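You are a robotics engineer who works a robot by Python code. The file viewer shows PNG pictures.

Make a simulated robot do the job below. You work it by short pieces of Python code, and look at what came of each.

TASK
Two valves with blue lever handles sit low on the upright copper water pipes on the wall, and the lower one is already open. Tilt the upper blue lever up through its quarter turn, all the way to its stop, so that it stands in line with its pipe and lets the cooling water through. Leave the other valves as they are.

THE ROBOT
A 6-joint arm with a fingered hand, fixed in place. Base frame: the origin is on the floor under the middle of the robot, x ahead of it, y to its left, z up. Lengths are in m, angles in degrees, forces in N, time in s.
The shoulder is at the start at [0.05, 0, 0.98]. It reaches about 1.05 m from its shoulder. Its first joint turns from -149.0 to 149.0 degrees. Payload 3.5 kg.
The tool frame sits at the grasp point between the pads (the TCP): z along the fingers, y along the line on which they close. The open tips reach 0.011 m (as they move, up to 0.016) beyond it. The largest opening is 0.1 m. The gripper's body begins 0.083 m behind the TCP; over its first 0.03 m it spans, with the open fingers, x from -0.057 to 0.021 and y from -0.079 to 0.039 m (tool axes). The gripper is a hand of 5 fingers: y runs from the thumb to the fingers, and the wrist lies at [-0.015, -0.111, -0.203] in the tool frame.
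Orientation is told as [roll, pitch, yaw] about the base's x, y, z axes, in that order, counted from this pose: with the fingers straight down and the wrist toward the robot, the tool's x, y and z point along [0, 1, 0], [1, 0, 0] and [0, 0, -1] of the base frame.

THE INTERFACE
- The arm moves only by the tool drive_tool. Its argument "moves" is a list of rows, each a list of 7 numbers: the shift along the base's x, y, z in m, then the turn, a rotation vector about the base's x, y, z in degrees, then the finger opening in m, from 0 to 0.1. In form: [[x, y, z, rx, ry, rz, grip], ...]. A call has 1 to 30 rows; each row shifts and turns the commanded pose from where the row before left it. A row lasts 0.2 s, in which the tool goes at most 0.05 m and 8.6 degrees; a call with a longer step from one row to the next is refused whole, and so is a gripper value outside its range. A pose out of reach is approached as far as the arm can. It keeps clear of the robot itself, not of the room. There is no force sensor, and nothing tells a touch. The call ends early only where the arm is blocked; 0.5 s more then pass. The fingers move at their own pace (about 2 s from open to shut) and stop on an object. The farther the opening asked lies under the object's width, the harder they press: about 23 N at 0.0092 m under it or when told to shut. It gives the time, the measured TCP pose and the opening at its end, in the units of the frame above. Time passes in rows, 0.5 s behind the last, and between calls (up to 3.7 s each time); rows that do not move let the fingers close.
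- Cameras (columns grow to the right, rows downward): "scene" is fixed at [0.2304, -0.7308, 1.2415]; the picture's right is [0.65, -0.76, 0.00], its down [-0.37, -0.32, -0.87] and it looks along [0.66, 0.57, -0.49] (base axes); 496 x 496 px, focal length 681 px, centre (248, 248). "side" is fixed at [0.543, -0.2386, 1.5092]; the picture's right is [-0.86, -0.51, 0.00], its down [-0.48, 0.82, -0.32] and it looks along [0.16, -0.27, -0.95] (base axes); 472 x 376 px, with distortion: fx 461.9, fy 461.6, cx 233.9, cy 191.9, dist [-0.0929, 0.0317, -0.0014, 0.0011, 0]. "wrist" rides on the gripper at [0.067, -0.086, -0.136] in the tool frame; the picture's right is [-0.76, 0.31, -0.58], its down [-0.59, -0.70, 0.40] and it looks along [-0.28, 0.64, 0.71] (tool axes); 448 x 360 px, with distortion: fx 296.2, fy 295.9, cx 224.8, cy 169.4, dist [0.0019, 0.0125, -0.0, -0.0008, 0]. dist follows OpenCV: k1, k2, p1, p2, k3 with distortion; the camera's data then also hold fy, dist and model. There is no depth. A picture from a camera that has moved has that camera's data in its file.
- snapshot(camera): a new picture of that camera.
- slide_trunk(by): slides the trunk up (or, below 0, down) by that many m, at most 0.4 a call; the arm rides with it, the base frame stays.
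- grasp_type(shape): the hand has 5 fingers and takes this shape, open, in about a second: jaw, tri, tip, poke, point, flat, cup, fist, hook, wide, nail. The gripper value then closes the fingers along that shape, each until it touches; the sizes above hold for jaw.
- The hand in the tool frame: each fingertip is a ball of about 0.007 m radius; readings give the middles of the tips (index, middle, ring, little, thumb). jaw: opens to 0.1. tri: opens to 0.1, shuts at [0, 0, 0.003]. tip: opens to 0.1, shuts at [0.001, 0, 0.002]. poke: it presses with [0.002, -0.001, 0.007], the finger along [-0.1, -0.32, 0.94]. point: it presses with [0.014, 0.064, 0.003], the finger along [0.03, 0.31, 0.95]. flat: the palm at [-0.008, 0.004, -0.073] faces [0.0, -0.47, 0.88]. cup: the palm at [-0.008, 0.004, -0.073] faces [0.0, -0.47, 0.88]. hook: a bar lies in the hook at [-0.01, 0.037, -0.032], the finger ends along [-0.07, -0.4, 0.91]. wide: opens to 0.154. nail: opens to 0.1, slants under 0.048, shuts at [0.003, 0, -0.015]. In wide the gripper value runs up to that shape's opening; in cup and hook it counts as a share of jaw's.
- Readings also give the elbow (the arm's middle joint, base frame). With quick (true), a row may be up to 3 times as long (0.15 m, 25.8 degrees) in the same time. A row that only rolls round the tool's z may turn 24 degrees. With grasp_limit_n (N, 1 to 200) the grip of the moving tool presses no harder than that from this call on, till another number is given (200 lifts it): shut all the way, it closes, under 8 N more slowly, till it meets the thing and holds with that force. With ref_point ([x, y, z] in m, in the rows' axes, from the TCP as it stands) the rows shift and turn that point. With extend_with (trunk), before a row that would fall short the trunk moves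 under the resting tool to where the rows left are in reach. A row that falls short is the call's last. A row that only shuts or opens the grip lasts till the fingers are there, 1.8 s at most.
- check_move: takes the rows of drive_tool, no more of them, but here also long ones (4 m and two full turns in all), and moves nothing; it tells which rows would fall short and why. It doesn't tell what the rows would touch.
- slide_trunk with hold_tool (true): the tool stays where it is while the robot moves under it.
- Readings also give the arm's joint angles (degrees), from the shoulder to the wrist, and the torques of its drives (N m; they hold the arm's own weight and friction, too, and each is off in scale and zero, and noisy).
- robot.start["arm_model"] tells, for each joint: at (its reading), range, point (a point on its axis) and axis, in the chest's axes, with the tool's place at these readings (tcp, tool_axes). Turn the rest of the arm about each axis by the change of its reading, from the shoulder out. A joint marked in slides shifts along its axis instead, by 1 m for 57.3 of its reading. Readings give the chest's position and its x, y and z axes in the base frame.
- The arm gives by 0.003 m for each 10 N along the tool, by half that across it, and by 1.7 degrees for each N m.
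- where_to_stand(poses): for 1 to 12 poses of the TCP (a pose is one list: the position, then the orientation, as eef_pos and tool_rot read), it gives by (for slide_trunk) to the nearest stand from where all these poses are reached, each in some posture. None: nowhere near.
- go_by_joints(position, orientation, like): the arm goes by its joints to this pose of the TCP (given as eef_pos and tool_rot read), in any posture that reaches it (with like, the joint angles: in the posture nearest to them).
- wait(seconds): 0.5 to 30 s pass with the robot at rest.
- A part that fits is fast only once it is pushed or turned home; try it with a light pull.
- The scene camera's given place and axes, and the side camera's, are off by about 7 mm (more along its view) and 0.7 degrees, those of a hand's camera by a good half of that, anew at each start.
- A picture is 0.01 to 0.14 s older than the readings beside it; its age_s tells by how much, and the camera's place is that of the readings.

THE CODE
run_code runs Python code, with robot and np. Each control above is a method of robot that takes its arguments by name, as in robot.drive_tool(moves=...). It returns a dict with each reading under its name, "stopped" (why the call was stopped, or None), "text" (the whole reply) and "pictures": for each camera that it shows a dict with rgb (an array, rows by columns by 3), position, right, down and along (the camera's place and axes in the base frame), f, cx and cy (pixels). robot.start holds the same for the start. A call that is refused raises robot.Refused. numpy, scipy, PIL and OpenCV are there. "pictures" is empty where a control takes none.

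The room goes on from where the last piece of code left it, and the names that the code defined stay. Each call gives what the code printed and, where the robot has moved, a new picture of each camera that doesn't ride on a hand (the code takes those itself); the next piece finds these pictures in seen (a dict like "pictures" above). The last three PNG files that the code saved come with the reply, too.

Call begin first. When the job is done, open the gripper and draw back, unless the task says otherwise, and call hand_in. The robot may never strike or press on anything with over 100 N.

Request:
begin()

```text
The code runs in /workdir/runs/start0.
time_s: 0.0
eef_pos: [0.5797, -0.4654, 0.9315]
tool_rot: [0.0, 0.1, -0.1]
grip_width: 0.0999
shape: jaw
fingertips: [[0.0059, 0.0549, 0.0002], [-0.0111, 0.0573, 0.0038], [-0.0278, 0.0566, -0.0007], [-0.0432, 0.0533, -0.0204], [-0.0001, -0.0579, 0.0022]]
joint angles: [49.0, 103.7, 0.0, 10.0, 27.6, -78.7, -48.3]
joint torques: [-0.16, 21.12, -0.07, 5.59, 0.62, 0.94, -0.09]
elbow: [0.4071, -0.4071, 1.108]
trunk travel left (down, up): [-0.475, 0.235]
chest position: [0.0011, -0.0002, 0.9796]
chest axes: [[1.0, -0.0004, -0.0005], [0.0004, 1.0, 0.0005], [0.0005, -0.0005, 1.0]]
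at 0 s; pictures: scene, side
```

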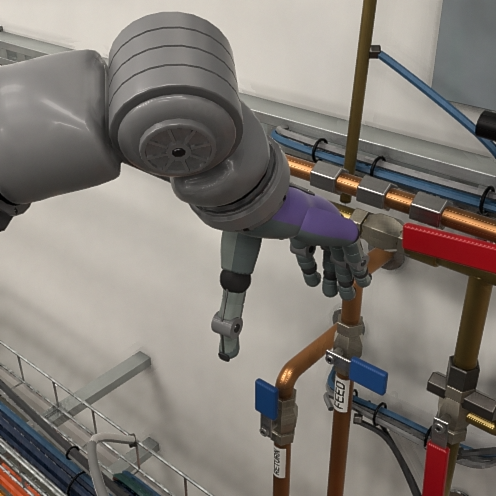

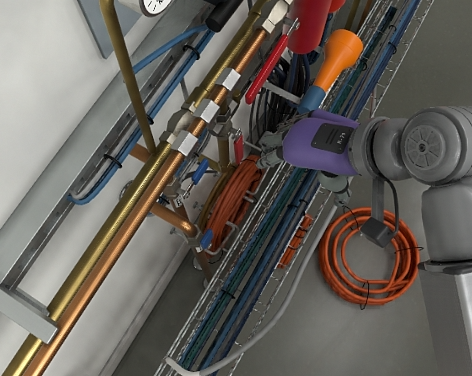

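```python
from PIL import Image
import cv2, json
print(robot.start.keys())
print(robot.start['arm_model'])
print(robot.start['text'])
def save(p,name,sc=2,crop=None):
    im=Image.fromarray(p['rgb'])
    if crop: im=im.crop(crop)
    im=im.resize((int(im.width*sc),int(im.height*sc)),Image.LANCZOS); im.save(name)
P=robot.start['pictures']
for k,p in P.items(): print(k,{a:b for a,b in p.items() if a!='rgb'})
save(P['scene'],'a.png',4,(230,260,480,496))
save(P['side'],'b.png',5,(120,100,300,290))
w=robot.snapshot(camera='wrist')
print(w['text'])
p=w['pictures']['wrist']; print({a:b for a,b in p.items() if a!='rgb'})
save(p,'c.png',2)
```

```text
dict_keys(['stopped', 'text', 'time_s', 'eef_pos', 'tool_rot', 'grip_width', 'shape', 'fingertips', 'joint angles', 'joint torques', 'elbow', 'trunk travel left (down, up)', 'chest position', 'chest axes', 'pictures', 'arm_model'])
{'at': [48.96, 103.67, 0.0, 10.04, 27.56, -78.72, -48.33], 'range': [[-147.0, 147.0], [38.0, 138.0], [0.0, 0.0], [0.0, 19.0], [-164.0, 164.0], [-115.0, 115.0], [-172.0, 172.0]], 'point': [[0.0496, 0.0004, -0.1297], [0.0496, 0.0005, 0.0003], [0.2792, -0.2633, 0.0856], [0.4037, -0.4064, 0.1319], [0.4037, -0.4064, 0.1319], [0.4675, -0.4796, 0.1556], [0.5067, -0.4797, 0.1037]], 'axis': [[0.0005, -0.0005, -1.0], [-0.7542, -0.6566, 0.0], [0.0, 0.0, 0.0], [0.6379, -0.7328, 0.2369], [0.6379, -0.7328, 0.2369], [-0.5967, -0.6648, -0.4495], [0.6022, -0.0007, -0.7984]], 'slides': [False, False, False, True, False, False, False], 'tcp': [0.5788, -0.4648, -0.0473], 'tool_axes': [[0.0006, 1.0, -0.0005], [1.0, -0.0006, 0.0004], [0.0004, -0.0005, -1.0]]}
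time_s: 0.0
eef_pos: [0.5797, -0.4654, 0.9315]
tool_rot: [0.0, 0.1, -0.1]
grip_width: 0.0999
shape: jaw
fingertips: [[0.0059, 0.0549, 0.0002], [-0.0111, 0.0573, 0.0038], [-0.0278, 0.0566, -0.0007], [-0.0432, 0.0533, -0.0204], [-0.0001, -0.0579, 0.0022]]
joint angles: [49.0, 103.7, 0.0, 10.0, 27.6, -78.7, -48.3]
joint torques: [-0.16, 21.12, -0.07, 5.59, 0.62, 0.94, -0.09]
elbow: [0.4071, -0.4071, 1.108]
trunk travel left (down, up): [-0.475, 0.235]
chest position: [0.0011, -0.0002, 0.9796]
chest axes: [[1.0, -0.0004, -0.0005], [0.0004, 1.0, 0.0005], [0.0005, -0.0005, 1.0]]
scene {'position': array([ 0.2304, -0.7308,  1.2415]), 'right': array([ 0.6525, -0.7578,  0.    ]), 'down': array([-0.374 , -0.322 , -0.8697]), 'along': array([ 0.6591,  0.5675, -0.4935]), 'f': 681.4, 'cx': 248.0, 'cy': 248.0, 'age_s': 0.095}
wrist {'position': array([ 0.4945, -0.3995,  1.066 ]), 'right': array([ 0.3069, -0.7571,  0.5766]), 'down': array([-0.7035, -0.5885, -0.3984]), 'along': array([ 0.641 , -0.2833, -0.7133]), 'f': 296.2, 'cx': 224.8, 'cy': 169.4, 'fy': 295.9, 'dist': array([ 0.0019,  0.0125, -0.    , -0.0008,  0.    ]), 'model': 'radial', 'age_s': 0.047}
side {'position': array([ 0.543 , -0.2386,  1.5092]), 'right': array([-0.8617, -0.5075,  0.    ]), 'down': array([-0.481 ,  0.8168, -0.3186]), 'along': array([ 0.1617, -0.2745, -0.9479]), 'f': 461.9, 'cx': 233.9, 'cy': 191.9, 'fy': 461.6, 'dist': array([-0.0929,  0.0317, -0.0014,  0.0011,  0.    ]), 'model': 'radial', 'age_s': 0.09}
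taken
{'position': array([ 0.4945, -0.3995,  1.066 ]), 'right': array([ 0.3069, -0.7571,  0.5766]), 'down': array([-0.7035, -0.5885, -0.3984]), 'along': array([ 0.641 , -0.2833, -0.7133]), 'f': 296.2, 'cx': 224.8, 'cy': 169.4, 'fy': 295.9, 'dist': array([ 0.0019,  0.0125, -0.    , -0.0008,  0.    ]), 'model': 'radial', 'age_s': 0.047}
at 0 s; pictures: a.png, b.png, c.png
```

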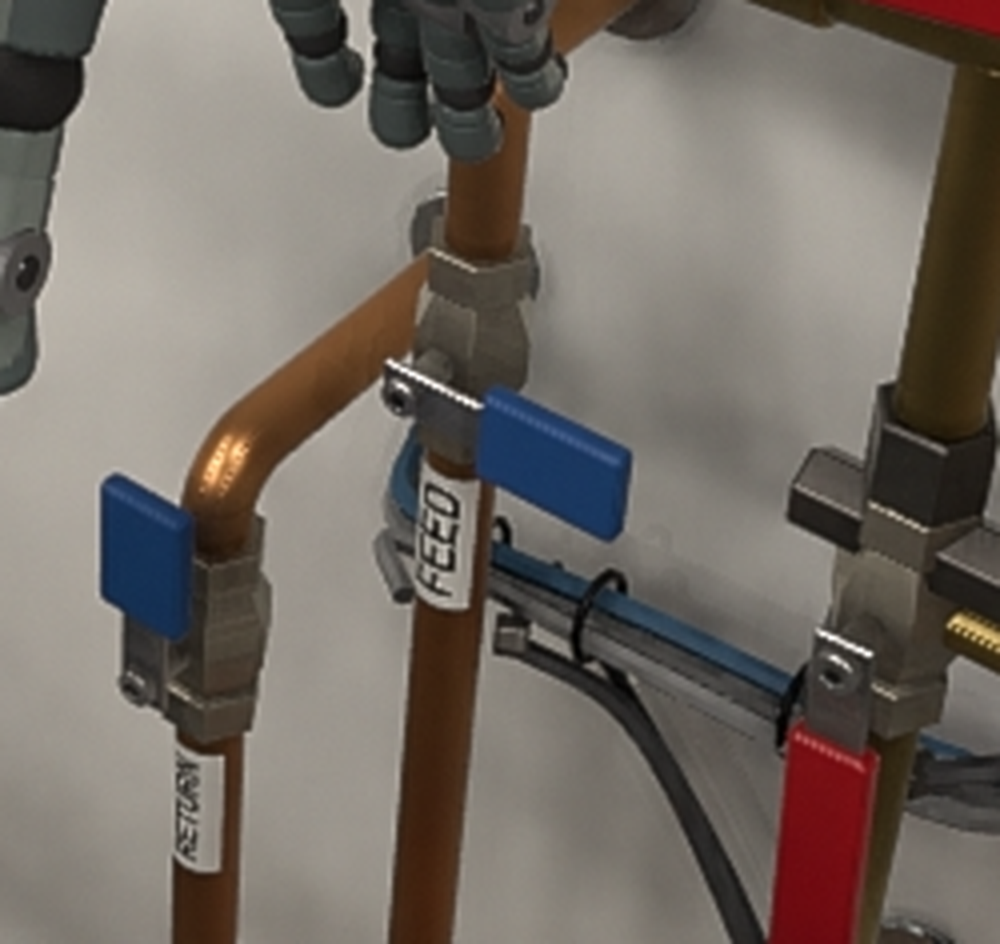

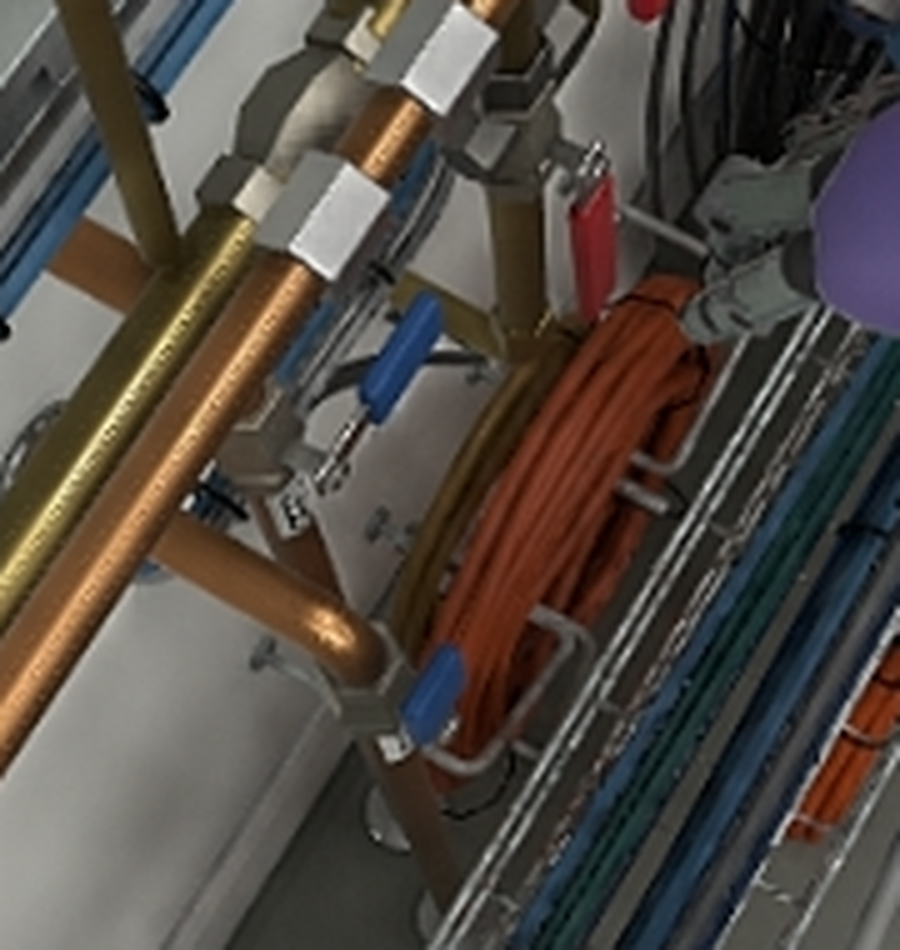

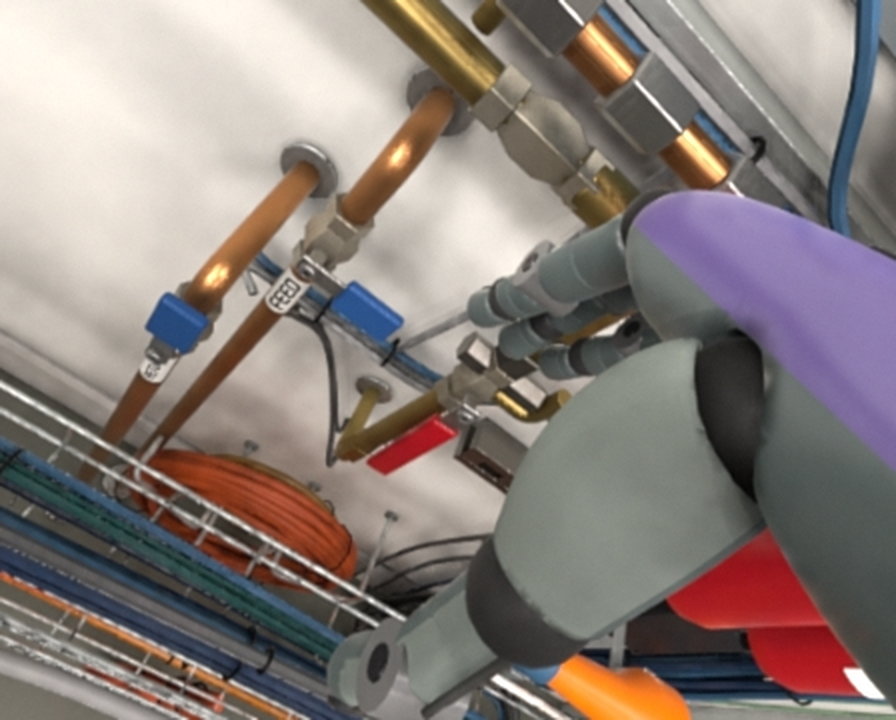

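```python
from scipy.spatial.transform import Rotation as Rot
W0=p; S0=P['scene']; D0=P['side']
def Kof(c): return np.array([[c['f'],0,c['cx']],[0,c.get('fy',c['f']),c['cy']],[0,0,1.]])
def ray(c,uv):
    d=np.array(c.get('dist',np.zeros(5)),float)
    n=cv2.undistortPoints(np.array([[uv]],float),Kof(c),d)[0,0]
    v=n[0]*np.array(c['right'])+n[1]*np.array(c['down'])+np.array(c['along'])
    return np.array(c['position']),v/np.linalg.norm(v)
def proj(c,X):
    X=np.atleast_2d(X)-np.array(c['position'])
    R=np.array([c['right'],c['down'],c['along']])
    Y=X@R.T
    return cv2.projectPoints(Y.astype(float),np.zeros(3),np.zeros(3),Kof(c),np.array(c.get('dist',np.zeros(5)),float))[0][:,0]
def tri(obs):
    A=np.zeros((3,3));b=np.zeros(3)
    for c,uv in obs:
        o,v=ray(c,uv);M=np.eye(3)-np.outer(v,v);A+=M;b+=M@o
    X=np.linalg.solve(A,b)
    return X.round(4),[ (proj(c,X)[0]-uv).round(1).tolist() for c,uv in obs]
s=lambda u,v:(S0,(230+u/4-.5,260+v/4-.5))
d=lambda u,v:(D0,(120+u/5-.5,100+v/5-.5))
w_=lambda u,v:(W0,(u/2-.5,v/2-.5))
print('pivot',tri([s(398,396),d(335,478),w_(308,268)]))
print('tip top',tri([s(625,452),d(428,298),w_(402,320)]))
print('blue root top',tri([s(492,392),d(368,385),w_(353,283)]))
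print('tip bot',tri([s(615,538),w_(384,342)]))
print('ret pivot',tri([s(133,686),w_(155,354)]))
print('ret top',tri([s(150,493),d(440,665),w_(188,305)]))
print('red pivot',tri([s(832,672),d(598,160),w_(466,414)]))
save(S0,'a.png',2);save(D0,'b.png',2.5)
```

```text
pivot (array([ 0.7382, -0.4101,  0.7643]), [[-1.0, -0.1], [-0.3, -1.2], [-0.9, 0.4]])
tip top (array([ 0.7416, -0.4775,  0.7779]), [[-1.7, 0.8], [-0.3, -0.8], [0.3, -0.2]])
blue root top (array([ 0.7411, -0.4384,  0.7783]), [[-0.4, 0.3], [-0.2, 0.2], [0.7, 0.0]])
tip bot (array([ 0.7386, -0.4805,  0.7525]), [[-0.6, 0.7], [0.6, -0.5]])
ret pivot (array([ 0.677 , -0.3687,  0.6747]), [[0.1, -0.1], [-0.1, 0.0]])
ret top (array([ 0.6755, -0.3729,  0.7506]), [[-1.3, -0.8], [-0.9, -0.1], [0.9, 2.0]])
red pivot (array([ 0.7187, -0.5526,  0.767 ]), [[0.8, -0.5], [-0.7, 1.5], [1.4, 1.0]])
at 0 s; pictures: a.png, b.png
```

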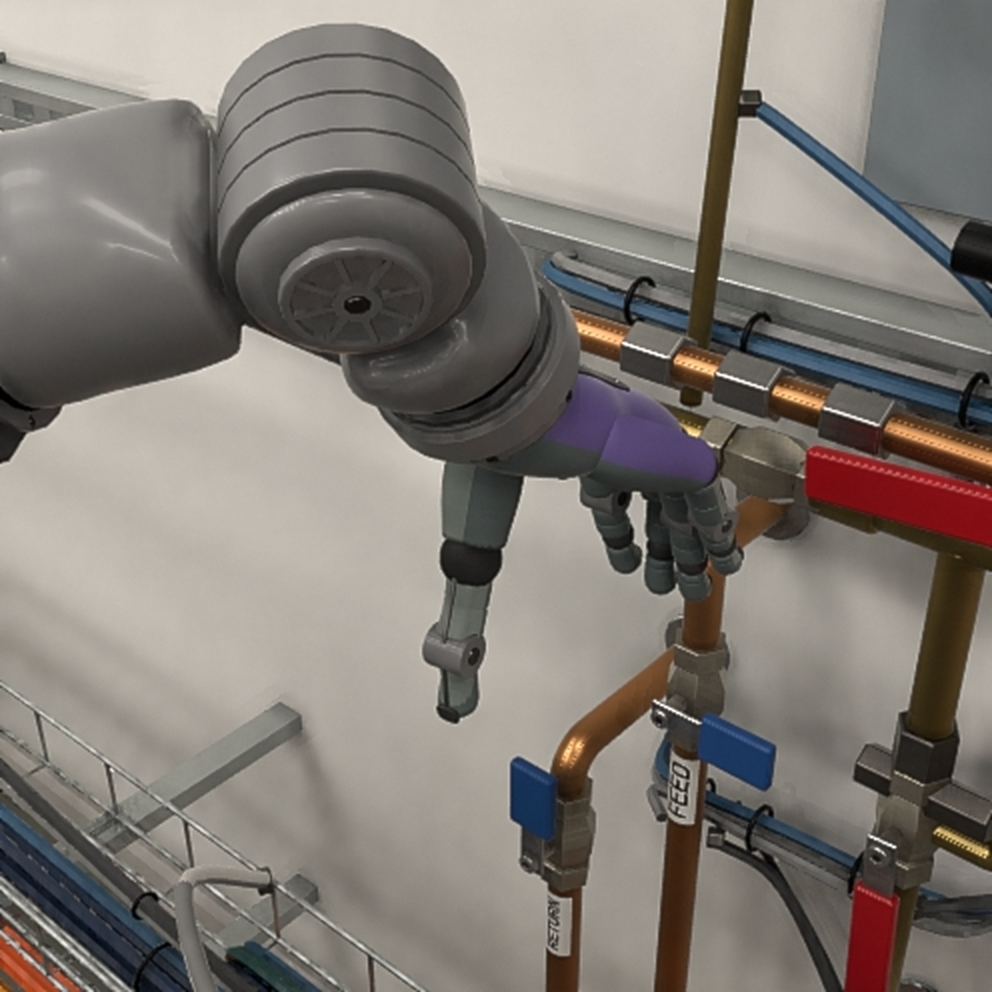

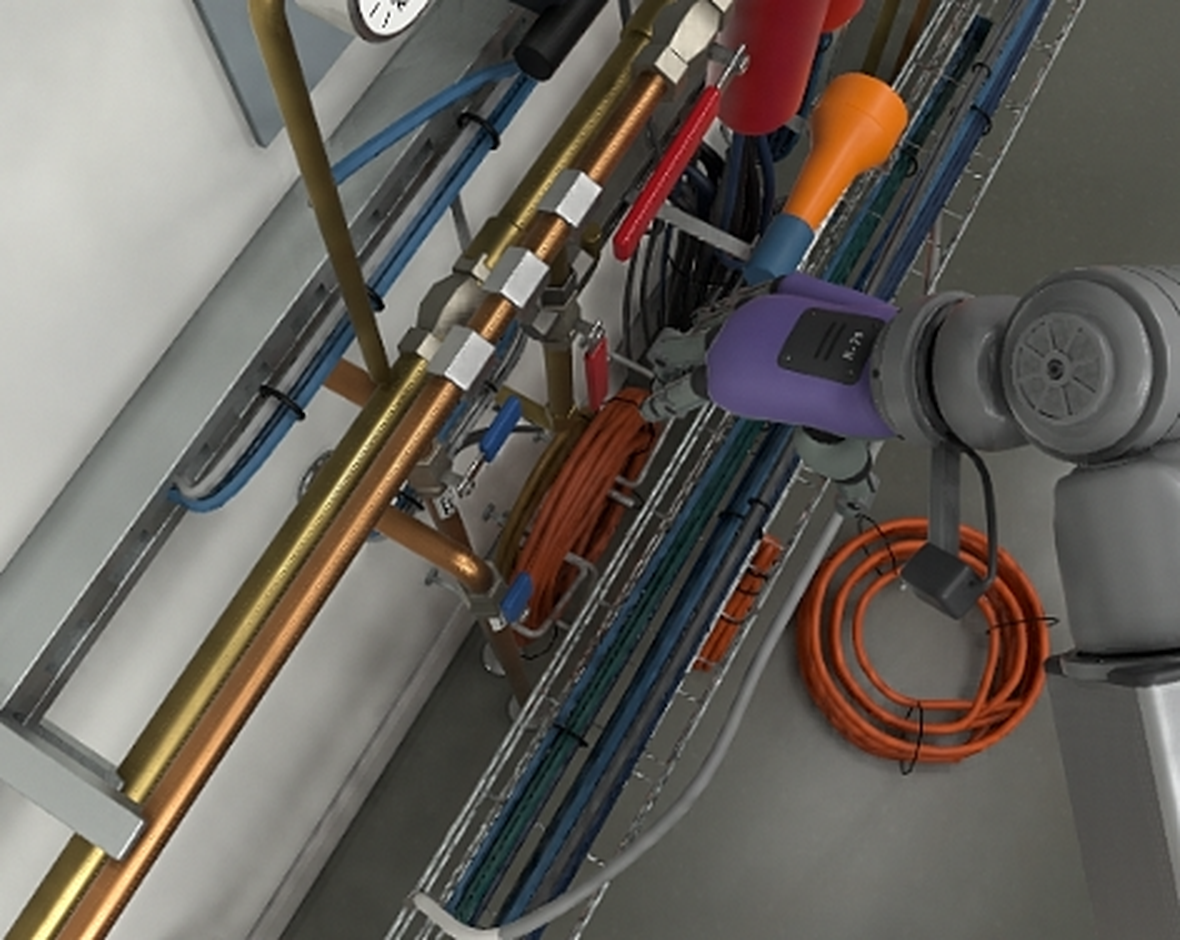

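```python
s2=lambda u,v:(S0,(u/2-.5,v/2-.5))
d2=lambda u,v:(D0,(u/2.5-.5,v/2.5-.5))
print('hose end',tri([s2(268,882),d2(420,900)]))
print('big red tip',tri([s2(812,452),d2(622,250)]))
print('nut1',tri([s2(652,350),d2(465,357)]))
print('nut2',tri([s2(748,383),d2(517,277)]))
print('nut3',tri([s2(857,418),d2(572,197)]))
print('feed wall',tri([s2(785,510),w_(440,102)]))
print('ret wall',tri([s2(698,642),w_(308,170)]))
print('feed hex top',tri([s2(702,650),w_(345,215)]))
# tray back top wire: intersect planes
def plane(c,a,b):
    o,v=ray(c,a);_,u=ray(c,b);n=np.cross(u,v);n/=np.linalg.norm(n);return n,n@o
def line_at_y(obs,y):
    A=[];b=[]
    for c,a,bb in obs:
        n,k=plane(c,a,bb);A.append([n[0],n[2]]);b.append(k-n[1]*y)
    return np.linalg.lstsq(np.array(A),np.array(b),rcond=None)[0]
obs=[(S0,s2(0,682)[1],s2(418,990)[1]),(D0,d2(390,935)[1],d2(700,430)[1])]
for y in(-0.1,-0.3,-0.5):print(y,line_at_y(obs,y))
r=robot.grasp_type(shape='poke');print(r['text'])
w=robot.snapshot(camera='wrist')['pictures']['wrist'];save(w,'c.png',2)
```

```text
hose end (array([ 0.6492, -0.1499,  0.5348]), [[-4.7, 0.9], [-1.3, -3.1]])
big red tip (array([ 0.6809, -0.5088,  0.9858]), [[-1.5, 0.7], [-0.2, -1.0]])
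nut1 (array([ 0.7128, -0.4113,  0.9939]), [[2.1, -1.0], [0.4, 1.7]])
nut2 (array([ 0.7141, -0.4618,  0.9924]), [[2.7, -1.4], [0.4, 2.0]])
nut3 (array([ 0.7136, -0.515 ,  0.9931]), [[3.4, -1.8], [0.4, 2.4]])
feed wall (array([ 0.8545, -0.4126,  0.8459]), [[-0.2, 0.6], [0.3, -0.5]])
ret wall (array([ 0.84  , -0.37  ,  0.7385]), [[-1.4, 1.8], [1.5, -1.3]])
feed hex top (array([ 0.7792, -0.4093,  0.7853]), [[-1.1, 1.5], [1.2, -1.1]])
-0.1 [0.64852587 0.54830212]
-0.3 [0.64647434 0.54969535]
-0.5 [0.6444228  0.55108858]
time_s: 1.6
eef_pos: [0.5796, -0.4649, 0.9317]
tool_rot: [0.1, 0.1, 0.0]
grip_width: 0.0
shape: poke
fingertips: [[0.0027, 0.0072, 0.0015], [-0.0089, -0.0102, -0.0277], [-0.0253, -0.013, -0.033], [-0.0364, -0.0129, -0.0412], [0.0104, 0.0007, -0.036]]
joint angles: [49.0, 103.7, 0.0, 10.0, 27.5, -78.8, -48.3]
joint torques: [-0.05, 21.64, -0.22, 6.13, 0.53, 0.89, -0.08]
elbow: [0.4071, -0.4071, 1.108]
trunk travel left (down, up): [-0.475, 0.235]
chest position: [0.0011, -0.0002, 0.9796]
chest axes: [[1.0, 0.0, -0.0004], [0.0, 1.0, 0.0005], [0.0004, -0.0005, 1.0]]
at 2 s; pictures: scene, side, c.png
```

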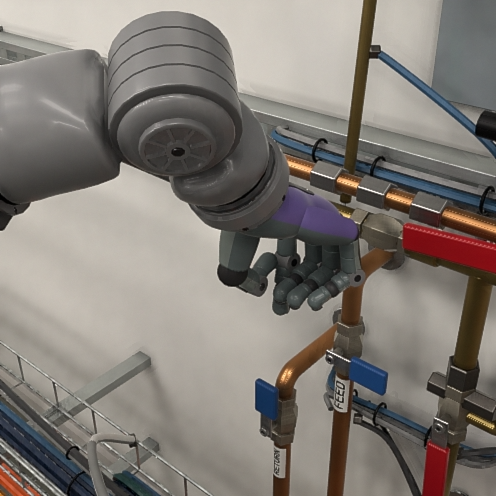

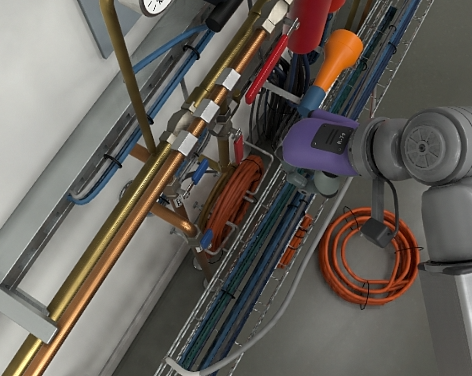

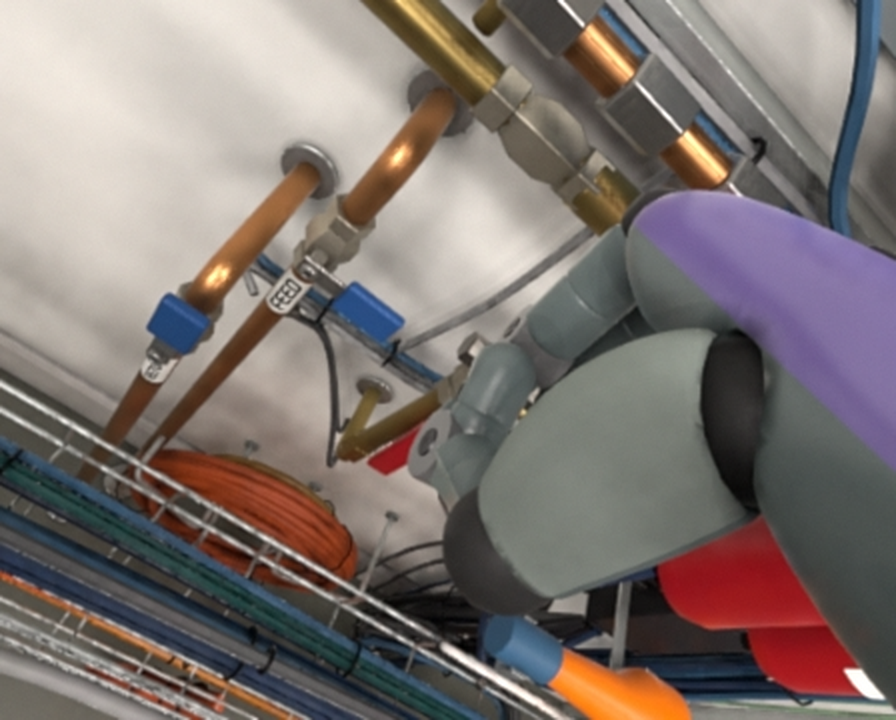

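```python
W1=w
w1=lambda u,v:(W1,(u/2-.5,v/2-.5))
print('orange blue end',tri([w1(505,640),d2(765,272)]))
print('orange neck',tri([w1(560,672),d2(795,222)]))
# hose: side ray vs. scene rays
hs=[(268,882),(235,876),(200,878),(186,900),(190,940),(205,988)]
hd=np.array([(420,900),(450,925),(490,936),(540,915),(600,875),(690,800),(745,720),(780,650),(815,570),(840,510)])
t=np.linspace(0,len(hd)-1,300);hdi=np.c_[np.interp(t,range(len(hd)),hd[:,0]),np.interp(t,range(len(hd)),hd[:,1])]
for h in hs:
    res=[tri([s2(*h),d2(*q)]) for q in hdi];e=[np.abs(r[1]).sum() for r in res];i=np.argmin(e);print(h,hdi[i].round(),res[i])
for h in [(5,672),(50,690),(100,712)]:
    res=[tri([w1(*h),d2(*q)]) for q in hdi];e=[np.abs(r[1]).sum() for r in res];i=np.argmin(e);print(h,hdi[i].round(),res[i])
r=robot.grasp_type(shape='point');print(r['text'])
w=robot.snapshot(camera='wrist')['pictures']['wrist'];save(w,'c.png',2)
R0=np.array([[0,1,0],[1,0,0],[0,0,-1.]]).T
def Rof(rpy): return Rot.from_euler('xyz',rpy,degrees=True).as_matrix()@R0
def rpyof(R): return Rot.from_matrix(R@R0.T).as_euler('xyz',degrees=True)
fa=np.array([.03,.31,.95]);fa/=np.linalg.norm(fa)
fx=np.array([1.,0,0]);fx-=fa*(fx@fa);fx/=np.linalg.norm(fx);fn=np.cross(fa,fx)
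F=np.c_[fx,fn,fa]
def handR(roll,pitch,yaw=0):
    B=np.c_[[0,1,0],[0,0,1],[1,0,0]].astype(float) # palm down, finger +x
    M=Rot.from_euler('xyz',[roll,pitch,yaw],degrees=True).as_matrix()@B
    return M@F.T
Rg=handR(45,18)
print(Rg.round(3),rpyof(Rg))
```

```text
orange blue end (array([ 0.6601, -0.7462,  0.6076]), [[0.4, 0.6], [-0.4, 0.2]])
orange neck (array([ 0.6559, -0.7952,  0.6273]), [[-0.5, -1.1], [0.8, -0.2]])
(268, 882) [744. 721.] (array([ 0.5019, -0.3617,  0.7896]), [[0.2, -0.1], [0.0, 0.1]])
(235, 876) [429. 908.] (array([ 0.6327, -0.1468,  0.5529]), [[-0.0, -0.0], [-0.0, 0.0]])
(200, 878) [673. 814.] (array([ 0.5105, -0.2943,  0.7411]), [[0.0, -0.0], [-0.0, 0.0]])
(186, 900) [477. 933.] (array([ 0.5892, -0.1517,  0.5677]), [[0.1, -0.1], [0.0, 0.1]])
(190, 940) [480. 933.] (array([ 0.5893, -0.1487,  0.5283]), [[0.0, -0.0], [-0.0, 0.0]])
(205, 988) [641. 841.] (array([ 0.5172, -0.273 ,  0.6398]), [[-0.0, -0.0], [-0.0, -0.0]])
(5, 672) [770. 670.] (array([ 0.4999, -0.4107,  0.7308]), [[-0.0, 0.1], [-0.0, -0.0]])
(50, 690) [782. 647.] (array([ 0.5003, -0.43  ,  0.7265]), [[0.0, 0.1], [-0.0, 0.0]])
(100, 712) [793. 620.] (array([ 0.5007, -0.4567,  0.7033]), [[0.1, -0.0], [0.0, 0.0]])
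time_s: 3.2
eef_pos: [0.5796, -0.4649, 0.9317]
tool_rot: [0.0, 0.1, -0.1]
grip_width: 0.0
shape: point
fingertips: [[0.014, 0.0659, -0.0054], [-0.0101, -0.0186, -0.038], [-0.0227, -0.0198, -0.0418], [-0.0358, -0.0169, -0.0465], [0.0177, 0.0321, -0.024]]
joint angles: [49.0, 103.7, 0.0, 10.0, 27.5, -78.8, -48.3]
joint torques: [-0.16, 21.76, -0.04, 6.03, 0.58, 0.9, -0.09]
elbow: [0.4071, -0.4071, 1.108]
trunk travel left (down, up): [-0.475, 0.235]
chest position: [0.0011, -0.0002, 0.9796]
chest axes: [[1.0, 0.0, -0.0004], [0.0, 1.0, 0.0005], [0.0004, -0.0005, 1.0]]
[[ 0.247  0.501  0.83 ]
 [ 0.707 -0.679  0.199]
 [ 0.663  0.537 -0.521]] [ 51.81196951 -32.49607681 -53.59248595]
at 3 s; pictures: scene, side, c.png
```

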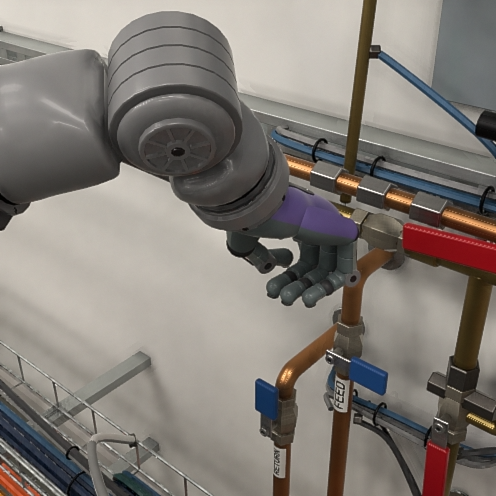

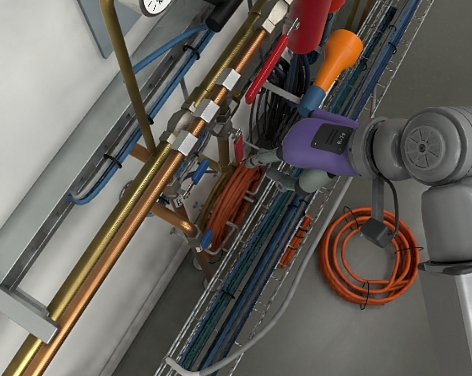

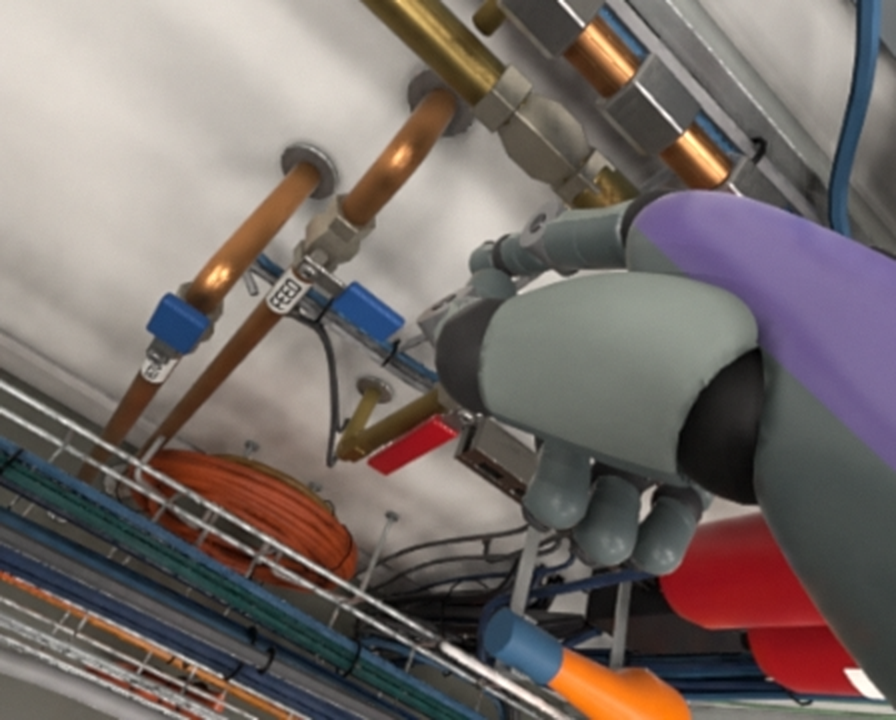

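```python
cur=r
def state():
    return np.array(cur['eef_pos']),Rof(cur['tool_rot'])
cmdP,cmdR=state()
def rows_to(P,R,step=0.03,astep=6,grip=0.0,P0=None,R0_=None):
    P0=cmdP if P0 is None else P0; Ra=cmdR if R0_ is None else R0_
    dp=np.array(P)-P0; rv=Rot.from_matrix(R@Ra.T).as_rotvec(degrees=True)
    n=int(max(1,np.ceil(np.linalg.norm(dp)/step),np.ceil(np.linalg.norm(rv)/astep)))
    return [[*(dp/n),*(rv/n),grip]]*n
def brief(r):
    print('t',r['time_s'],'stop',r['stopped'],'pos',r['eef_pos'],'rot',r['tool_rot'],'\n idx',r['fingertips'][0],'q',r['joint angles'],'\n tq',r['joint torques'],'elbow',r['elbow'])
def go(P,R=None,step=0.03,astep=6,grip=0.0,quiet=False):
    global cur,cmdP,cmdR
    R=cmdR if R is None else R
    rows=[[float(x) for x in a] for a in rows_to(P,R,step,astep,grip)]
    cur=robot.drive_tool(moves=rows)
    cmdP,cmdR=np.array(P,float),R
    if not quiet or cur['stopped']: brief(cur)
    return cur
def snap(c='wrist'): return robot.snapshot(camera=c)['pictures'][c]
Rt=Rot.from_euler('y',22,degrees=True).as_matrix()@cmdR
print(robot.check_move(moves=[[float(x) for x in a] for a in rows_to([0.47,-0.42,0.95],Rt)])['text'])
go([0.47,-0.42,0.95],Rt)
Wa=snap();save(Wa,'a.png',2)
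go([0.47,-0.28,0.95],Rt)
Wb=snap();save(Wb,'b.png',2)
```

```text
every row is in reach
fingertips at the last pose, as now bent (base frame): [[0.533, -0.406, 0.93], [0.467, -0.43, 0.992], [0.467, -0.443, 0.997], [0.471, -0.455, 0.999], [0.509, -0.402, 0.961]]
t 4.5 stop None pos [0.4692, -0.4211, 0.9494] rot [-0.1, 21.6, 0.0] 
 idx [0.014, 0.0617, -0.0028] q [48.0, 108.9, 0.0, 7.9, 11.4, -98.1, -45.3] 
 tq [-0.86, 18.99, 0.37, 7.82, 0.29, 0.47, -0.02] elbow [0.3785, -0.3616, 1.1472]
t 6.0 stop None pos [0.4688, -0.28, 0.9503] rot [-0.1, 22.0, 0.0] 
 idx [0.014, 0.0617, -0.0028] q [37.0, 112.3, 0.0, 2.9, 9.0, -100.1, -34.5] 
 tq [0.12, 15.38, 0.31, 8.71, 0.38, 0.5, -0.1] elbow [0.3687, -0.2412, 1.1397]
at 6 s; pictures: scene, side, a.png, b.png
```

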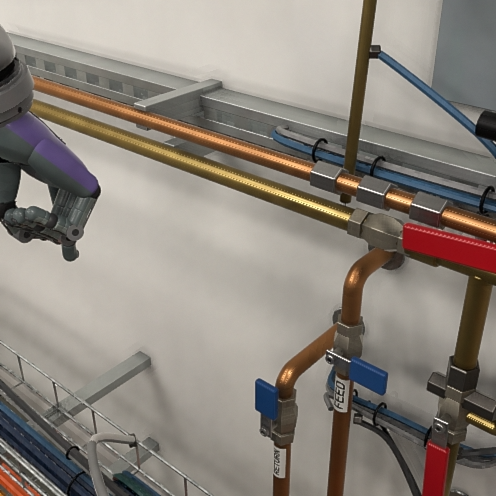

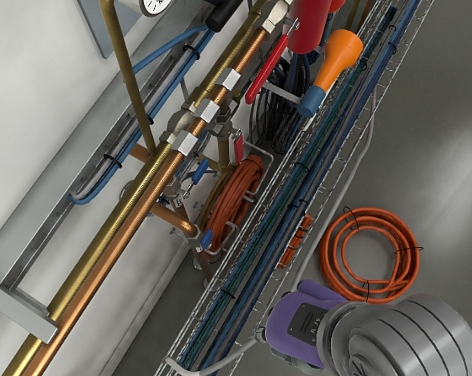

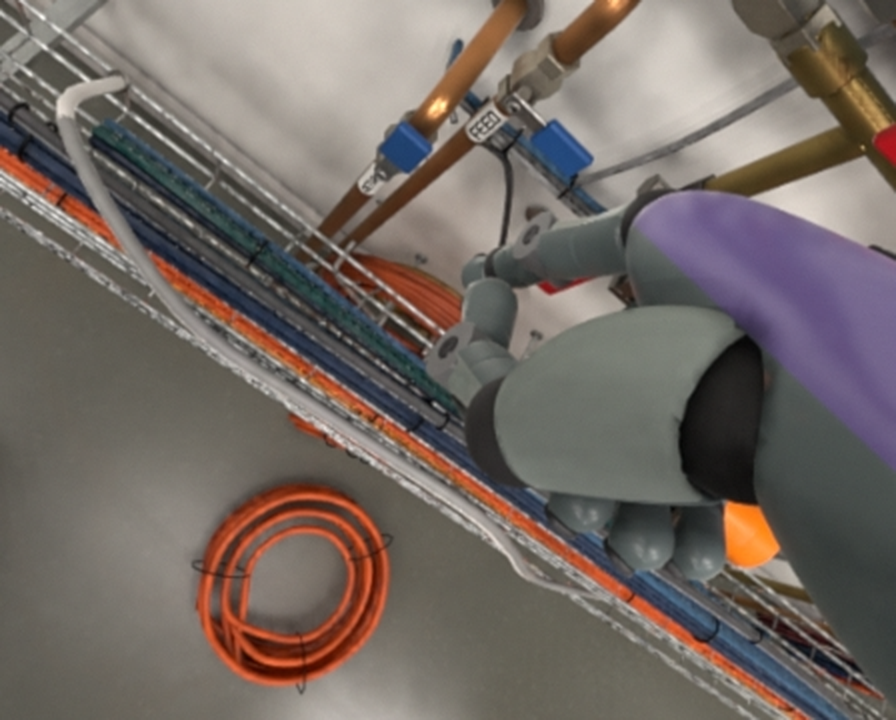

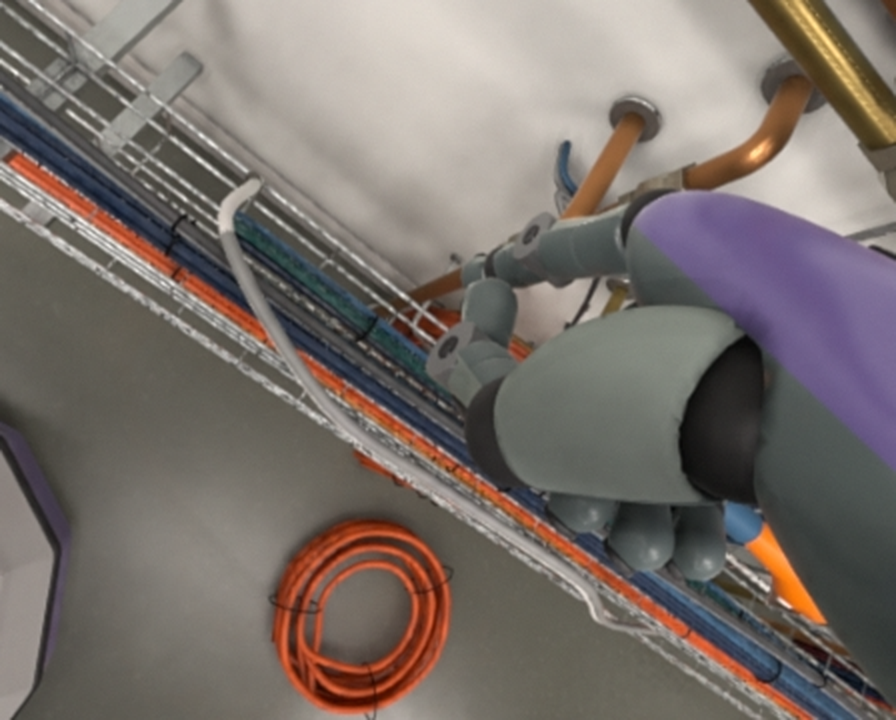

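```python
def dens(a,n=400):
    a=np.array(a,float);t=np.linspace(0,len(a)-1,n);return np.c_[np.interp(t,range(len(a)),a[:,0]),np.interp(t,range(len(a)),a[:,1])]
ha=dens([(122,83),(85,90),(66,105),(72,140),(110,210),(160,285),(205,335),(280,388),(360,440),(440,492),(495,532),(525,572),(590,595)])/2-.5
hb=dens([(255,185),(235,200),(226,225),(245,280),(285,350),(320,400),(370,445),(440,490),(520,545),(585,590),(603,620),(660,635)])/2-.5
for q in [(420,900),(490,936),(600,875),(690,800),(780,650),(840,510),(880,440),(925,340),(930,290)]:
    o,v=ray(*d2(*q));best=[]
    for z in np.arange(0.4,0.9,0.002):
        X=o+v*(z-o[2])/v[2]
        e=np.linalg.norm(ha-proj(Wa,X),axis=1).min()+np.linalg.norm(hb-proj(Wb,X),axis=1).min()
        best.append((e,X))
    e,X=min(best,key=lambda a:a[0]);print(q,round(e,1),X.round(3))
wa=lambda u,v:(Wa,(u/2-.5,v/2-.5));wb=lambda u,v:(Wb,(u/2-.5,v/2-.5))
print(tri([wa(525,572),wb(603,620)]))
print(tri([wa(66,105),wb(226,222)]))
print('pivot',tri([s(398,396),d(335,478),w_(308,268),wa(513,105)]))
```

```text
(420, 900) 0.5 [ 0.643 -0.147  0.542]
(490, 936) 8.4 [ 0.578 -0.159  0.618]
(600, 875) 4.4 [ 0.531 -0.237  0.628]
(690, 800) 3.2 [ 0.501 -0.316  0.648]
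(780, 650) 0.8 [ 0.496 -0.443  0.66 ]
(840, 510) 1.4 [ 0.504 -0.585  0.604]
(880, 440) 2.2 [ 0.501 -0.671  0.574]
(925, 340) 2.7 [ 0.506 -0.81   0.52 ]
(930, 290) 1.8 [ 0.523 -0.911  0.442]
(array([ 0.5002, -0.7959,  0.4641]), [[-0.0, -0.0], [-0.0, 0.0]])
(array([ 0.5908, -0.1546,  0.5897]), [[-0.7, 0.7], [0.5, -0.7]])
pivot (array([ 0.7384, -0.4099,  0.7643]), [[-1.1, -0.3], [-0.5, -1.2], [-0.9, 0.1], [0.0, 0.6]])
at 6 s; pictures: none, as the robot has not moved
```

```python
from scipy.optimize import least_squares
M=robot.start['arm_model'];C0=np.array(robot.start['chest position'])
def fk(q):
    T=np.eye(4);pts=[]
    for i in range(7):
        a=np.array(M['axis'][i]);pnt=np.array(M['point'][i]);dq=q[i]-M['at'][i];A=np.eye(4)
        pts.append((T@np.r_[pnt,1])[:3]+C0)
        if M['slides'][i]:A[:3,3]=a*dq/57.3
        elif np.linalg.norm(a)>0:
            Rr=Rot.from_rotvec(a/np.linalg.norm(a)*dq,degrees=True).as_matrix();A[:3,:3]=Rr;A[:3,3]=pnt-Rr@pnt
        T=T@A
    return (T@np.r_[M['tcp'],1])[:3]+C0,T[:3,:3]@np.array(M['tool_axes']).T,pts
def ik(P,R,q0):
    def f(q):
        p_,R_,_=fk(q);return np.r_[(p_-P)*10,Rot.from_matrix(R_@R.T).as_rotvec(),q[2]]
    return least_squares(f,q0).x
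print(cur['fingertips'])
TIP=np.array(cur['fingertips'][0])
Rg=handR(55,25)
def tcp_for(tip,R): return np.array(tip)-R@TIP
q=np.array(cur['joint angles'],float)
Pa=tcp_for([0.60,-0.45,0.88],Rg)
print(Pa,rpyof(Rg))
rv=Rot.from_matrix(Rg@cmdR.T).as_rotvec()
for t in np.linspace(0,1,11):
    q=ik(cmdP+(Pa-cmdP)*t,Rot.from_rotvec(rv*t).as_matrix()@cmdR,q);print(q.round(0),fk(q)[2][5].round(3))
for tip in([0.64,-0.468,0.80],[0.68,-0.468,0.73],[0.753,-0.468,0.73],[0.753,-0.468,0.79],[0.753,-0.43,0.82]):
    P_=tcp_for(tip,Rg);q=ik(P_,Rg,q);print(tip,q.round(0),'wrist',fk(q)[2][5].round(3),'cam',(P_+Rg@[0.067,-0.086,-0.136]).round(3))
    print('   ',[(P_+Rg@np.array(f)).round(3).tolist() for f in cur['fingertips'][1:]])
print(robot.check_move(moves=[[float(x) for x in a] for a in rows_to(Pa,Rg)])['text'])
```

```text
[[0.014, 0.0617, -0.0028], [-0.0089, -0.0185, -0.0453], [-0.0231, -0.0221, -0.0491], [-0.0341, -0.0202, -0.0555], [0.0168, 0.0297, -0.0248]]
[ 0.56558906 -0.40898307  0.84617355] [ 51.31536738 -20.86919399 -57.04827862]
[  37.  112.   -0.    3.    9. -100.  -34.] [ 0.443 -0.295  1.18 ]
[ 40. 111.   0.   3.  14. -95. -31.] [ 0.426 -0.315  1.164]
[ 43. 109.   0.   2.  20. -89. -29.] [ 0.41  -0.333  1.145]
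[ 45. 106.  -0.   2.  25. -83. -26.] [ 0.394 -0.348  1.123]
[ 48. 104.   0.   1.  30. -76. -25.] [ 0.379 -0.36   1.099]
[ 50. 101.  -0.   1.  35. -70. -24.] [ 0.366 -0.37   1.072]
[ 51.  97.   0.   0.  41. -63. -23.] [ 0.356 -0.376  1.043]
[ 52.  94.  -0.   0.  47. -56. -23.] [ 0.348 -0.38   1.012]
[ 52.  90.  -0.   0.  55. -48. -25.] [ 0.344 -0.382  0.98 ]
[ 53.  86.   0.   0.  64. -41. -28.] [ 0.343 -0.381  0.947]
[ 52.  82.  -0.   0.  76. -35. -34.] [ 0.346 -0.379  0.914]
[0.64, -0.468, 0.8] [ 50.  74.  -0.   3.  88. -32. -47.] wrist [ 0.386 -0.397  0.834] cam [ 0.481 -0.353  0.864]
    [[0.558, -0.428, 0.78], [0.548, -0.435, 0.77], [0.54, -0.444, 0.767], [0.608, -0.447, 0.803]]
[0.68, -0.468, 0.73] [ 47.  68.  -0.   6.  99. -29. -59.] wrist [ 0.426 -0.397  0.764] cam [ 0.521 -0.353  0.794]
    [[0.598, -0.428, 0.71], [0.588, -0.435, 0.7], [0.58, -0.444, 0.697], [0.648, -0.447, 0.733]]
[0.753, -0.468, 0.73] [ 42.  70.   0.   9.  99. -24. -57.] wrist [ 0.499 -0.397  0.764] cam [ 0.594 -0.353  0.794]
    [[0.671, -0.428, 0.71], [0.661, -0.435, 0.7], [0.653, -0.444, 0.697], [0.721, -0.447, 0.733]]
[0.753, -0.468, 0.79] [ 42.  75.   0.   8.  87. -24. -44.] wrist [ 0.499 -0.397  0.824] cam [ 0.594 -0.353  0.854]
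    [[0.671, -0.428, 0.77], [0.661, -0.435, 0.76], [0.653, -0.444, 0.757], [0.721, -0.447, 0.793]]
[0.753, -0.43, 0.82] [ 39.  78.  -0.   6.  81. -21. -38.] wrist [ 0.499 -0.359  0.854] cam [ 0.594 -0.315  0.884]
    [[0.671, -0.39, 0.8], [0.661, -0.397, 0.79], [0.653, -0.406, 0.787], [0.721, -0.409, 0.823]]
every row is in reach
fingertips at the last pose, as now bent (base frame): [[0.6, -0.451, 0.881], [0.517, -0.411, 0.859], [0.507, -0.417, 0.851], [0.5, -0.426, 0.847], [0.568, -0.429, 0.884]]
at 6 s; pictures: scene, side
```

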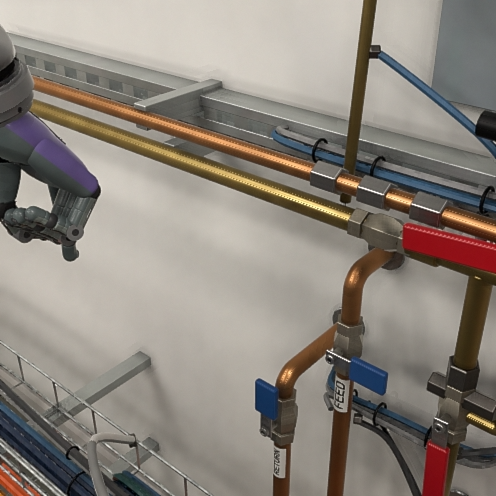

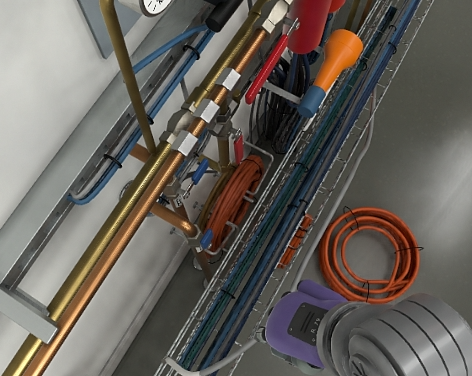

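```python
go(tcp_for([0.63,-0.46,0.89],Rg),Rg)
go(tcp_for([0.68,-0.468,0.80],Rg),Rg,step=0.02)
def tipnow(): return np.array(cur['eef_pos'])+Rof(cur['tool_rot'])@np.array(cur['fingertips'][0])
def look(marks=()):
    global Ws,Ss,Ds
    Ws,Ss,Ds=snap('wrist'),snap('scene'),snap('side')
    for c,n,sc,cr in((Ws,'c.png',2.5,None),(Ss,'a.png',4,(220,250,470,496)),(Ds,'b.png',5,(140,100,320,280))):
        save(c,n,sc,cr)
    print('tip',tipnow().round(4),[proj(c,tipnow())[0].round(1) for c in(Ws,Ss,Ds)])
look()
```

```text
t 10.1 stop None pos [0.5961, -0.4194, 0.8563] rot [51.3, -21.0, -57.1] 
 idx [0.014, 0.0617, -0.0028] q [50.1, 83.7, 0.0, 1.7, 73.2, -33.5, -30.5] 
 tq [0.02, 18.13, -0.13, -1.73, 0.54, 0.44, -0.08] elbow [0.3092, -0.3106, 0.9346]
t 11.7 stop None pos [0.6482, -0.4299, 0.7661] rot [51.5, -21.0, -57.0] 
 idx [0.014, 0.0617, -0.0028] q [46.6, 75.1, 0.0, 5.1, 87.2, -28.7, -46.0] 
 tq [-0.54, 18.38, 0.02, -5.4, 0.59, 0.19, -0.1] elbow [0.3621, -0.3294, 0.8555]
tip [ 0.6826 -0.4708  0.8001] [array([237., 138.]), array([348.7, 382.7]), array([232.4, 173.1])]
at 12 s; pictures: scene, side, c.png, a.png, b.png
```

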